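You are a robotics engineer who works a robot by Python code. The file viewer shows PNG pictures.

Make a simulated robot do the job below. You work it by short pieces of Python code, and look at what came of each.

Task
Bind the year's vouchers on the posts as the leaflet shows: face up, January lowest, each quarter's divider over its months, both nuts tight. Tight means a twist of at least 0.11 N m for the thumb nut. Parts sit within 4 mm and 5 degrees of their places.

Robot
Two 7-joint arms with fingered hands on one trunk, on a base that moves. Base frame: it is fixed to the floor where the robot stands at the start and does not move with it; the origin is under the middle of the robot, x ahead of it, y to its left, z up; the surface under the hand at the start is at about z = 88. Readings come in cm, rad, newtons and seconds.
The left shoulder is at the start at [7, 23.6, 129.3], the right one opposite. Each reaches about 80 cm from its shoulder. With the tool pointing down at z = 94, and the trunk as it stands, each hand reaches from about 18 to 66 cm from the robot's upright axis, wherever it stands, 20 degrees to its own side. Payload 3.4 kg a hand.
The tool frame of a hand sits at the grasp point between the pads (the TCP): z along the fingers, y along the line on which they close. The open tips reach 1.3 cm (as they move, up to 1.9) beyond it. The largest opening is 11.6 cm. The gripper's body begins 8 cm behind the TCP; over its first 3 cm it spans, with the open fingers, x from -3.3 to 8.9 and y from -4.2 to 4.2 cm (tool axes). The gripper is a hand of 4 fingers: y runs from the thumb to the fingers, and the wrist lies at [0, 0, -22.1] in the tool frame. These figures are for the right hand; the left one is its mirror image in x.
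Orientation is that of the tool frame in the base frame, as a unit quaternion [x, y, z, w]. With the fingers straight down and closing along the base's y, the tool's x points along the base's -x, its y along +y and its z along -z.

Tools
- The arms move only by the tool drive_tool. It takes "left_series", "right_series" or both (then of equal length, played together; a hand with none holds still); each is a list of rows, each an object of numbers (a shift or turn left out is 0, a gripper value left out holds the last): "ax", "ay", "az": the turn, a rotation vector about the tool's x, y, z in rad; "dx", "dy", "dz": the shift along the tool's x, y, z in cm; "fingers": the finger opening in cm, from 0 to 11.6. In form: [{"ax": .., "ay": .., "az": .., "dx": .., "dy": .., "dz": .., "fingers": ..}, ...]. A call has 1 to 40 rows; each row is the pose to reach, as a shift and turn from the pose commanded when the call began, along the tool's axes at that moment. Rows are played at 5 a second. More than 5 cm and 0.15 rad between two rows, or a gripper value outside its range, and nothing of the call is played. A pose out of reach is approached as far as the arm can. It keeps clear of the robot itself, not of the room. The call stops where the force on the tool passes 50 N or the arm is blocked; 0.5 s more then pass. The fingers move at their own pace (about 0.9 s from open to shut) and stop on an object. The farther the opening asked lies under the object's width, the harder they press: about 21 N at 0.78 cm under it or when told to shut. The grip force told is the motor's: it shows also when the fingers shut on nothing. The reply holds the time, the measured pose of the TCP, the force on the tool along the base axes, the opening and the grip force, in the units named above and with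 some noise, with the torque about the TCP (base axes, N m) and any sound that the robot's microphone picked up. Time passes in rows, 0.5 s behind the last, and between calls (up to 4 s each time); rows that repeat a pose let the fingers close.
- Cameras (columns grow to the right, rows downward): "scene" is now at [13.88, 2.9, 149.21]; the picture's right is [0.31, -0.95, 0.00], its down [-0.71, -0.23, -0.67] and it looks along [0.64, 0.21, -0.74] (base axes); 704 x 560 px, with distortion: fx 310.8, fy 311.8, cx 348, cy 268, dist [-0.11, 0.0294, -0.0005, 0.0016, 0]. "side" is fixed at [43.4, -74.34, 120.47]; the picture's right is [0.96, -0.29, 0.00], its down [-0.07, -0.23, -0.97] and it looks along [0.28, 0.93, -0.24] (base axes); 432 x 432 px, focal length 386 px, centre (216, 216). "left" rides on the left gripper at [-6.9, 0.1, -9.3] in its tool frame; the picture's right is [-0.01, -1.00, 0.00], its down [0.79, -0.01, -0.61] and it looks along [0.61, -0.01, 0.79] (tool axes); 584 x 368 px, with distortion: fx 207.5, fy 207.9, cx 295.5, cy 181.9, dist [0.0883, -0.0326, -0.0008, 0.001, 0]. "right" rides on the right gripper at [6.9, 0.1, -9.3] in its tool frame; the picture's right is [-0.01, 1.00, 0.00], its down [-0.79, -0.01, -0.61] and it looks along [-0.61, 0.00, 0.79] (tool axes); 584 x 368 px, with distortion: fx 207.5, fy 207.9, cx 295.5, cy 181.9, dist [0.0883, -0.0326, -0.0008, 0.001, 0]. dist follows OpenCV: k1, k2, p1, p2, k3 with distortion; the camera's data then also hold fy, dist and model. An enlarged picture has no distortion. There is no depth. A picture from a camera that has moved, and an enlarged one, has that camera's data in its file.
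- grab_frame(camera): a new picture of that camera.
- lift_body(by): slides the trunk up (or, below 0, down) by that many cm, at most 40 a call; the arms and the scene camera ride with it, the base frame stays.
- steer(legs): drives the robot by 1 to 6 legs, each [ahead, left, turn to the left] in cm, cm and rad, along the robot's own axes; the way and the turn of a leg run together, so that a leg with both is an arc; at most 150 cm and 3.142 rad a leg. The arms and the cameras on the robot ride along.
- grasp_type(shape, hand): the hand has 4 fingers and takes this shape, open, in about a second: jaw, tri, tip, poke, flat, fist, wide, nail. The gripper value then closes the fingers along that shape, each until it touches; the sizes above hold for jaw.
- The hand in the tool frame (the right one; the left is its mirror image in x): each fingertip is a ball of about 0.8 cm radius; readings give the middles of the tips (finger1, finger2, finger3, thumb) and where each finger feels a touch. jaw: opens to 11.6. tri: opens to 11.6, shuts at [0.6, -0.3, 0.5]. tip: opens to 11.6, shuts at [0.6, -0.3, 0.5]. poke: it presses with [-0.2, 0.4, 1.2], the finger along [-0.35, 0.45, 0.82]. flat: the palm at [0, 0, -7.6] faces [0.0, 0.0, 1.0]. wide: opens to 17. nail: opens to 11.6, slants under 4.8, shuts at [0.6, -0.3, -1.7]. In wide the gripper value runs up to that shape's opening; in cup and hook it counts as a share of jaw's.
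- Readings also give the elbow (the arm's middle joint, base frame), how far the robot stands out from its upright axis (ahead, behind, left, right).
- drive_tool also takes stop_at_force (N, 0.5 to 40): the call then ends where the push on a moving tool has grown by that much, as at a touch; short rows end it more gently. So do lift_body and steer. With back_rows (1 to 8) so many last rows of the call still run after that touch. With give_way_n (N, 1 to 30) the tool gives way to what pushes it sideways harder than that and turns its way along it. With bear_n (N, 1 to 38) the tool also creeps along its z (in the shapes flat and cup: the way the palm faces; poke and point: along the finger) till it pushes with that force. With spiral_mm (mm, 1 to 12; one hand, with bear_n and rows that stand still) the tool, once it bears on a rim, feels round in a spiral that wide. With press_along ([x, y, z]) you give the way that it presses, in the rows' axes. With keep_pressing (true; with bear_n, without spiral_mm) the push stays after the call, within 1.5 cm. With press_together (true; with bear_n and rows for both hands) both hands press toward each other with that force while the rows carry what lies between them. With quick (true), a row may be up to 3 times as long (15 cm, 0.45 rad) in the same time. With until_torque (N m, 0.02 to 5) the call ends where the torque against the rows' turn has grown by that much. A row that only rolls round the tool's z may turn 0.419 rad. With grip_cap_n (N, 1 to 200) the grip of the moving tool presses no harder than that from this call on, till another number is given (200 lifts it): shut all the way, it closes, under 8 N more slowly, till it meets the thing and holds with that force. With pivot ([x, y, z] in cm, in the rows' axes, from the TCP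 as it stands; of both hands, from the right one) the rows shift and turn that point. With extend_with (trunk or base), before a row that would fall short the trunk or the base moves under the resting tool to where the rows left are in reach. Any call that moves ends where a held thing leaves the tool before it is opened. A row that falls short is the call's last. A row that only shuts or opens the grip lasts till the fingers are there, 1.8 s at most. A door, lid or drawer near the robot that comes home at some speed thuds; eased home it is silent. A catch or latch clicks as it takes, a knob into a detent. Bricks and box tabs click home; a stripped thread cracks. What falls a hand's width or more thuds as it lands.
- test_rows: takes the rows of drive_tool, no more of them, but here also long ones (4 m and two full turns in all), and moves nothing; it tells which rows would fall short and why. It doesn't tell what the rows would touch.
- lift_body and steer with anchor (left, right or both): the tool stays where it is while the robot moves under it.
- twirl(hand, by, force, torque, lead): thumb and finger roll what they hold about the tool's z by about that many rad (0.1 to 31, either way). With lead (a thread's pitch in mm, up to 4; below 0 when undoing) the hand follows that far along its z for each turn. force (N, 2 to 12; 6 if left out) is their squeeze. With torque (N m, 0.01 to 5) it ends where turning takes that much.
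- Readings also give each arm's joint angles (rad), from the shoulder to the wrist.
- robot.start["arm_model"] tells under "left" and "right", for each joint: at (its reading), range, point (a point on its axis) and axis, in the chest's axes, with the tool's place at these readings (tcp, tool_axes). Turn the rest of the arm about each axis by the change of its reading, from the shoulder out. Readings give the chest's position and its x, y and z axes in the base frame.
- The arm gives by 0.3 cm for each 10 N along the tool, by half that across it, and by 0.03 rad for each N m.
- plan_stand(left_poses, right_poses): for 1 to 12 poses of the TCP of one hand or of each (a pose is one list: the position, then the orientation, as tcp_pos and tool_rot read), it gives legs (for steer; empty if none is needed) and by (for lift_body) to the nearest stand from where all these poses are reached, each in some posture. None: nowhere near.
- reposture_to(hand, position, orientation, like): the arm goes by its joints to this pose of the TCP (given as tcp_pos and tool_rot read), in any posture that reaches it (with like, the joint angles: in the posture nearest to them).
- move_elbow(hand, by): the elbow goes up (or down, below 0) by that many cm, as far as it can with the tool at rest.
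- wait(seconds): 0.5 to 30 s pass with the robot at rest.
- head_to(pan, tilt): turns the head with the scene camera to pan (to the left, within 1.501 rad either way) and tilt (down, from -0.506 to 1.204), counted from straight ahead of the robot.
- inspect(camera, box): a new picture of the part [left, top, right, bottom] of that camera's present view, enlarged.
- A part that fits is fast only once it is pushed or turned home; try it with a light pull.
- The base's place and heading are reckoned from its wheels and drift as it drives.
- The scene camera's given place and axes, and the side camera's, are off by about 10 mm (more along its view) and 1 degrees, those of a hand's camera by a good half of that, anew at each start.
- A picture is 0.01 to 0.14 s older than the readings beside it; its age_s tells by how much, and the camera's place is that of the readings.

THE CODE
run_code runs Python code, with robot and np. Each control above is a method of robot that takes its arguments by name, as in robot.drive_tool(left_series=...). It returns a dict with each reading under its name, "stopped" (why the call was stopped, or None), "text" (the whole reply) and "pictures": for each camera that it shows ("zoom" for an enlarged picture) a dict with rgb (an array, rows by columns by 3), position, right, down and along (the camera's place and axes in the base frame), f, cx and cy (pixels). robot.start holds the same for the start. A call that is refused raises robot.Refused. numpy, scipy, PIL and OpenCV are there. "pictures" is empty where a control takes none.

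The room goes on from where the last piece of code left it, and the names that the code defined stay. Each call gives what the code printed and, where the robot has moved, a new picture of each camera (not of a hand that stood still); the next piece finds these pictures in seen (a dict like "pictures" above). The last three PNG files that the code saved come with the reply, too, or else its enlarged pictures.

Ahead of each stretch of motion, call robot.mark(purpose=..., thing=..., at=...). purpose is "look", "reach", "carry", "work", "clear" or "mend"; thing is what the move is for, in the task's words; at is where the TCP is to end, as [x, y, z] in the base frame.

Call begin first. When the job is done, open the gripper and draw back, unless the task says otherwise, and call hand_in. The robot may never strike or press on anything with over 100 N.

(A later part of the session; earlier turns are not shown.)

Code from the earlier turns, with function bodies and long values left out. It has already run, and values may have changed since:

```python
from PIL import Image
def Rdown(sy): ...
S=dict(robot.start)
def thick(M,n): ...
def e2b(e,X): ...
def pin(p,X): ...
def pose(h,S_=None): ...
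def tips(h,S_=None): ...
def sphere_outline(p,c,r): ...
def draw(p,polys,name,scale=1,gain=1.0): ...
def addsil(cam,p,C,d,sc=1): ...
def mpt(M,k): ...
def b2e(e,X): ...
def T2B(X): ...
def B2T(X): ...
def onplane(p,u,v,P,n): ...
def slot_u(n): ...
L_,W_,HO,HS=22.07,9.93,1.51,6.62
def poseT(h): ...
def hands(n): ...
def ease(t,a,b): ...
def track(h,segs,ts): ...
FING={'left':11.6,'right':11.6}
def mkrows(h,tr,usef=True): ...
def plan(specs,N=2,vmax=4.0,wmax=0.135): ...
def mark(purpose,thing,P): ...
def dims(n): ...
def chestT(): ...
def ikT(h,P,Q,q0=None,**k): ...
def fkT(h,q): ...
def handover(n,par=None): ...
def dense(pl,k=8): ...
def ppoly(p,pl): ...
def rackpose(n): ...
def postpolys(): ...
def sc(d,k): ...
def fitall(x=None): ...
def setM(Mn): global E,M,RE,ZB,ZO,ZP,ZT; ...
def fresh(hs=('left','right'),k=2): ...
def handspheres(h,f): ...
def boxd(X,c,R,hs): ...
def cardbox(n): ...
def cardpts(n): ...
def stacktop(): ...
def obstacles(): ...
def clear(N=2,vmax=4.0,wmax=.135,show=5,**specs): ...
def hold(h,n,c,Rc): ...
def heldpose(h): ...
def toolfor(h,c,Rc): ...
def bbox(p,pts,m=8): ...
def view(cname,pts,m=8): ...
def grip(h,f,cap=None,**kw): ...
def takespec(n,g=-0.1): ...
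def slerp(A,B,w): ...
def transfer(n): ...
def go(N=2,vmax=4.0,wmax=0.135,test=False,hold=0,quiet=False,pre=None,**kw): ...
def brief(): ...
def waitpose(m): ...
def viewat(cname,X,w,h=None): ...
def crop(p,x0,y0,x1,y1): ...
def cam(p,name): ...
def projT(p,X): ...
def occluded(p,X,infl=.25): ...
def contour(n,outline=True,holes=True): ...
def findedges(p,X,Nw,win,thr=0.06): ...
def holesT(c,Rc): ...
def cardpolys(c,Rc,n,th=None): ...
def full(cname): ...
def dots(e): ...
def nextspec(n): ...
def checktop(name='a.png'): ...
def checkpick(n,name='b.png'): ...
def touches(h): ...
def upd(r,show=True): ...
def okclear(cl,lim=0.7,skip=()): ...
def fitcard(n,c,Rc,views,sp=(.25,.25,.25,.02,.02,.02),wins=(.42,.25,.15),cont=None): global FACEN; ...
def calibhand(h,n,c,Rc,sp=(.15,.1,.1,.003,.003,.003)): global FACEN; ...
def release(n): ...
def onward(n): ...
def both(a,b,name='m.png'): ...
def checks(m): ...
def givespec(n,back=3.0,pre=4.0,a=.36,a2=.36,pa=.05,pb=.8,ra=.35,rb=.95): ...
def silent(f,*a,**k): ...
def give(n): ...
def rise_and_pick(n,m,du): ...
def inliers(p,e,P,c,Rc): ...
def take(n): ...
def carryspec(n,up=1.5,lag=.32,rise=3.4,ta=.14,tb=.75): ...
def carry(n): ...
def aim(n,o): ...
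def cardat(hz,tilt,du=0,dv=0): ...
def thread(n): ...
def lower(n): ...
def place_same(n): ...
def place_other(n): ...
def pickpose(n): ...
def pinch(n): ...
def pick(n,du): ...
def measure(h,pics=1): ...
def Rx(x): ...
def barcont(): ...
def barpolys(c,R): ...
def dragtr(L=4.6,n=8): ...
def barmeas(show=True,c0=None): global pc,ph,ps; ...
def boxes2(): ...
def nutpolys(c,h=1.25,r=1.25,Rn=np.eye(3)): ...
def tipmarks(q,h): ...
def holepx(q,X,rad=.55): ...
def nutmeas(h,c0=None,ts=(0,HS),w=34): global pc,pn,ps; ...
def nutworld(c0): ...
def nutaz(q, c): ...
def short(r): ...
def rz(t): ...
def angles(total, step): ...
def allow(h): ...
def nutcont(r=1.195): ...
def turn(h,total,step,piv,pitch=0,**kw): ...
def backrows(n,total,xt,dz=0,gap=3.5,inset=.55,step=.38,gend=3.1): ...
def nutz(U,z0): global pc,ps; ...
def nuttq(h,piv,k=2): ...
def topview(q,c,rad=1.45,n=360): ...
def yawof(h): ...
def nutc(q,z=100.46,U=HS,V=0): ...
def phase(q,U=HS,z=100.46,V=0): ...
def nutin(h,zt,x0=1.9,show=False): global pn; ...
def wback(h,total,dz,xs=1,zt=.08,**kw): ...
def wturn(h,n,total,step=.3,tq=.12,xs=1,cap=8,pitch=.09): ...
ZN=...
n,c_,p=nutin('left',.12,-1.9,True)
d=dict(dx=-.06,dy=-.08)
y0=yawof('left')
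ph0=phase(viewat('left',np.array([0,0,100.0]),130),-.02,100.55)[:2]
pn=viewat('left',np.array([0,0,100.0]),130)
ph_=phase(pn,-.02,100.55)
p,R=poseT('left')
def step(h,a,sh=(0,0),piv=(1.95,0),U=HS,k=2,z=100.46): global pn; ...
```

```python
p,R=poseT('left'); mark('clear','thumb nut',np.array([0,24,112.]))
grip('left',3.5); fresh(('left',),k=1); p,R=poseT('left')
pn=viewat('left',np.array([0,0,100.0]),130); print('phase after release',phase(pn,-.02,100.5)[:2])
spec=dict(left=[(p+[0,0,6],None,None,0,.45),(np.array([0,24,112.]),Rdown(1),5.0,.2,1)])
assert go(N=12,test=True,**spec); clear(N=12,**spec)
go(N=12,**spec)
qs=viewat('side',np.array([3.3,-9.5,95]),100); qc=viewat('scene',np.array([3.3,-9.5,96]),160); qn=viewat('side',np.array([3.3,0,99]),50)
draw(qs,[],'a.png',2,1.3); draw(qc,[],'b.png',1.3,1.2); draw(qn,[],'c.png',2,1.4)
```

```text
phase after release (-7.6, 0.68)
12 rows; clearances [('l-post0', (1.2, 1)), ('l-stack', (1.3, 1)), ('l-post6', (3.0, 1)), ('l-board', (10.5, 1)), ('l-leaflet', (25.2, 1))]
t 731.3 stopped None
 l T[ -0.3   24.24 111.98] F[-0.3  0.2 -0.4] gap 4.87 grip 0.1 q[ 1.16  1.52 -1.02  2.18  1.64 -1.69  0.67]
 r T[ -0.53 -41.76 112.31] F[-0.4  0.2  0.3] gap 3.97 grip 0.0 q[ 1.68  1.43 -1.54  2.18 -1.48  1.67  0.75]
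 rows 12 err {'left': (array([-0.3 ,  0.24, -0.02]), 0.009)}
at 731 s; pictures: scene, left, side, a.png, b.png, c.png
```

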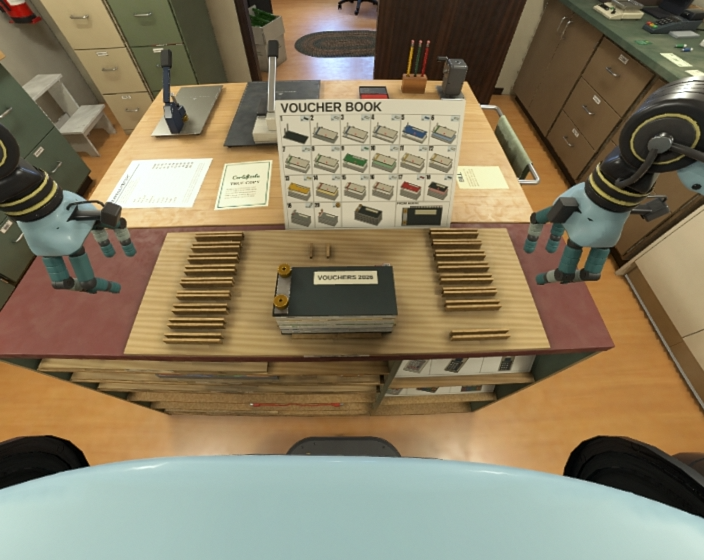

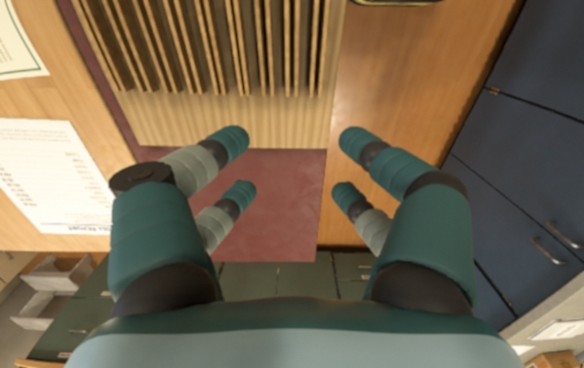

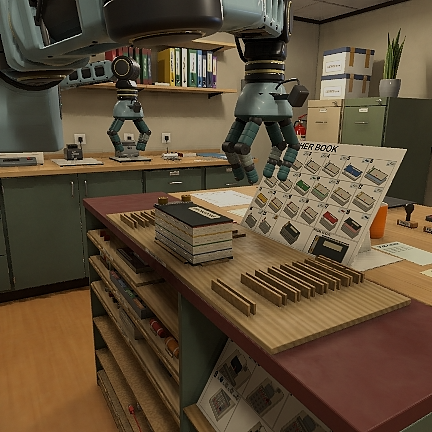

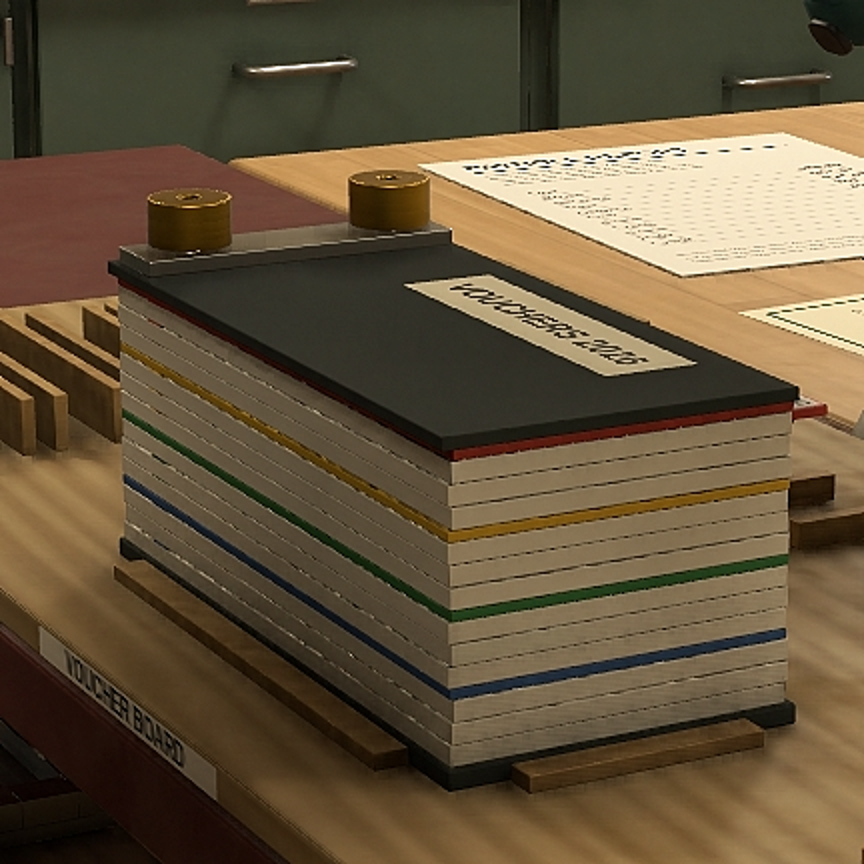

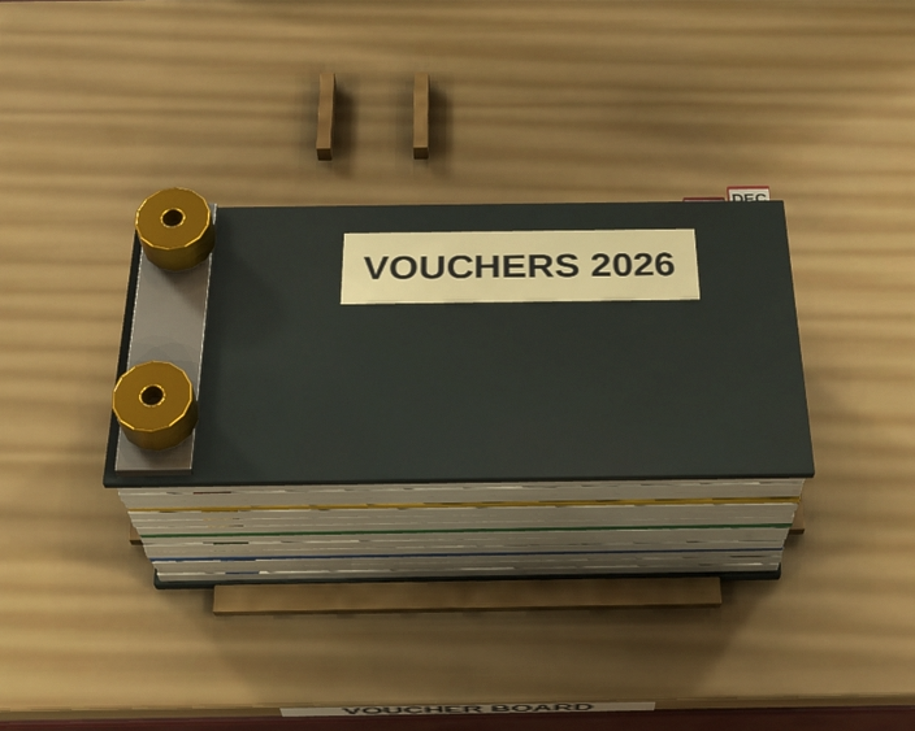

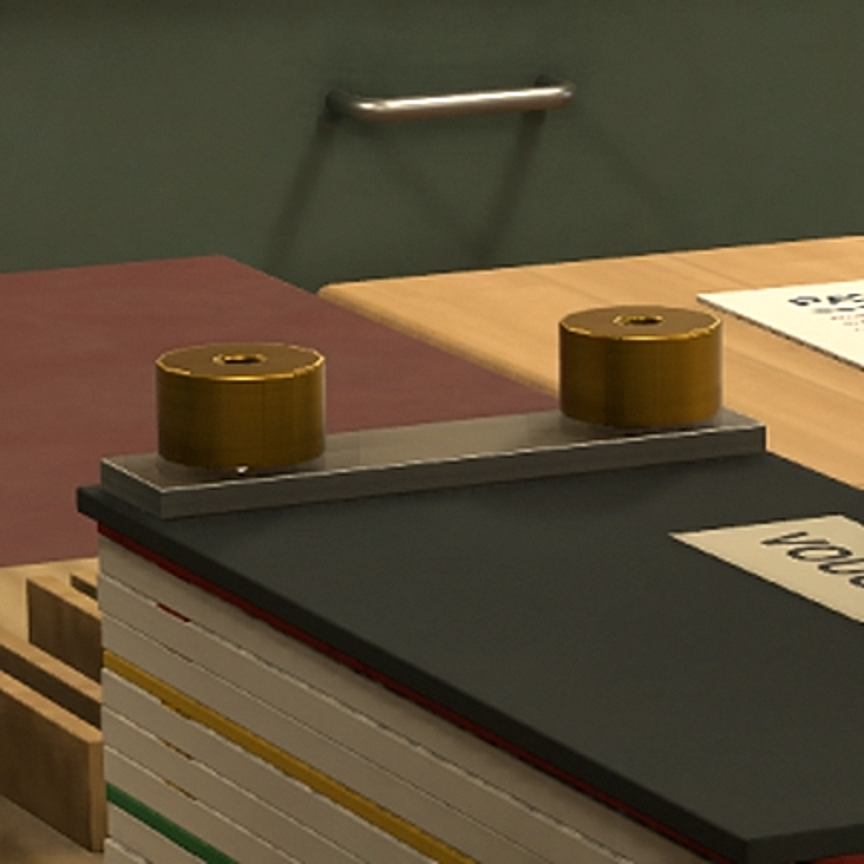

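```python
checktop(None)
qs=viewat('side',np.array([3.3,0,99]),50); qc=viewat('scene',np.array([3.3,0,99]),80)
o=fitcard('bar',np.array([HS/2,0,98.7]),np.eye(3),[qs,qc],sp=(.3,.3,.2,.02,.02,.04),cont=tuple(a[barcont()[2]==0] for a in barcont())); print('bar',o[0],o[1][:,0])
for U in (0,HS):
    c0=np.array([U,0,100.45]); a_=viewat('side',c0+[0,0,-1],34); b_=viewat('scene',c0+[0,0,-1],45)
    print('nut',fitcard('nut',c0,np.eye(3),[a_,b_],sp=(.2,.2,.15,.001,.001,.001),wins=(.2,.12,.08),cont=nutcont(1.22))[0],phase(b_,U,100.45)[:2])
q=robot.inspect(camera='scene',box=[280,170,460,235])['pictures']['zoom']; Image.fromarray(np.asarray(q['rgb'])).resize((int(q['rgb'].shape[1]*1.6),int(q['rgb'].shape[0]*1.6)),Image.BICUBIC).save('a.png')
q=robot.inspect(camera='side',box=[255,135,405,285])['pictures']['zoom']; Image.fromarray(np.asarray(q['rgb'])).resize((864,864),Image.BICUBIC).save('b.png')
```

```text
COV on stack: off [-0.168  0.011 -0.029 -0.004 -0.012 -0.001] [124, 84] 0.018 holes [-0.16   0.014  6.46   0.009]
bar [ 3.167  0.12  98.683] [ 1.     0.006 -0.01 ]
nut [ -0.006   0.013 100.444] (-7.8, 0.68)
nut [  6.566   0.004 100.472] (12.3, 0.59)
at 731 s; pictures: a.png, b.png
```

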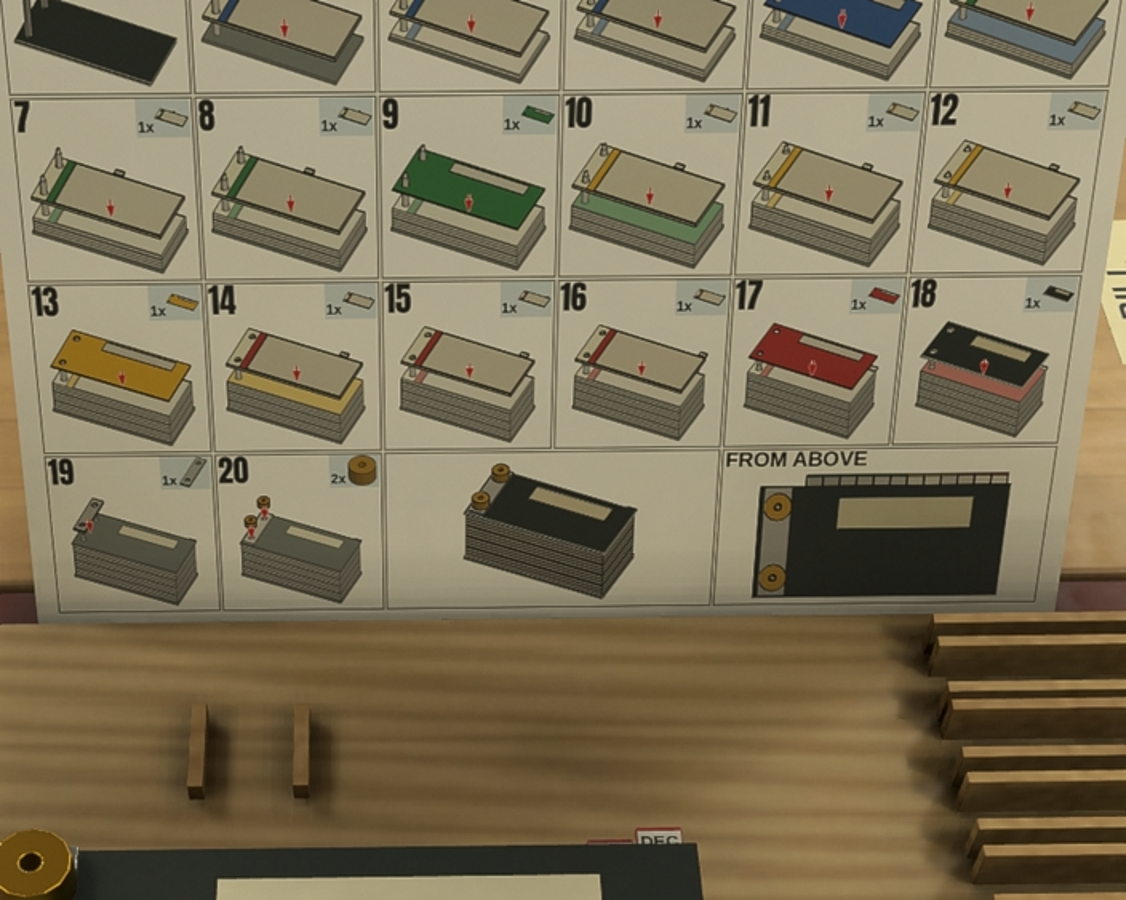

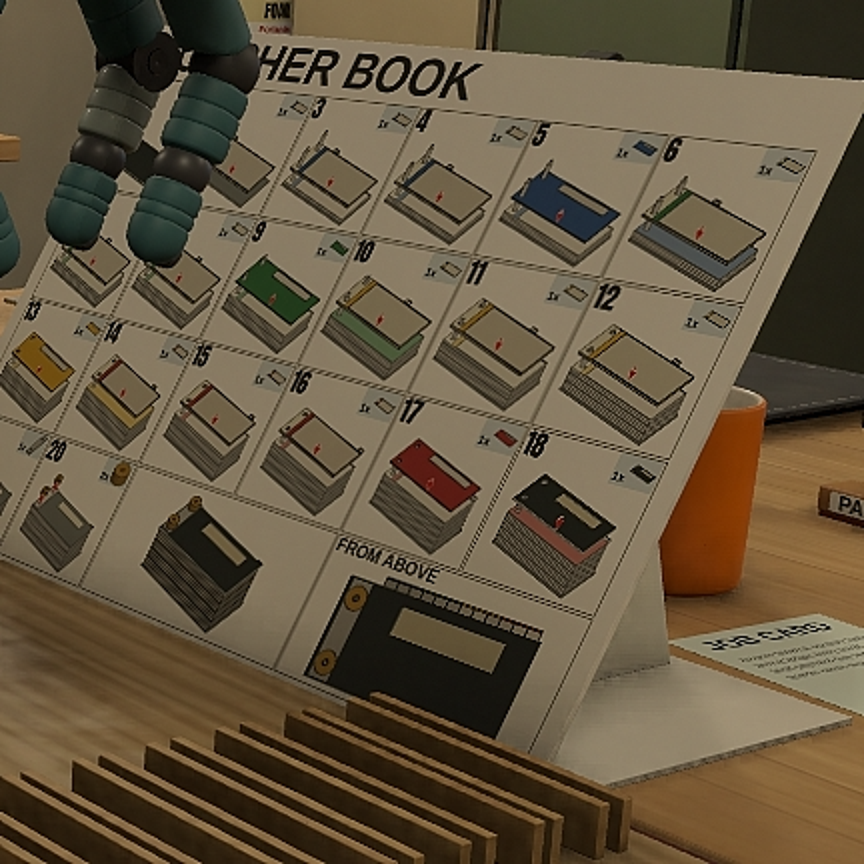

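Request:
hand_in()

```text
Handed in.
```

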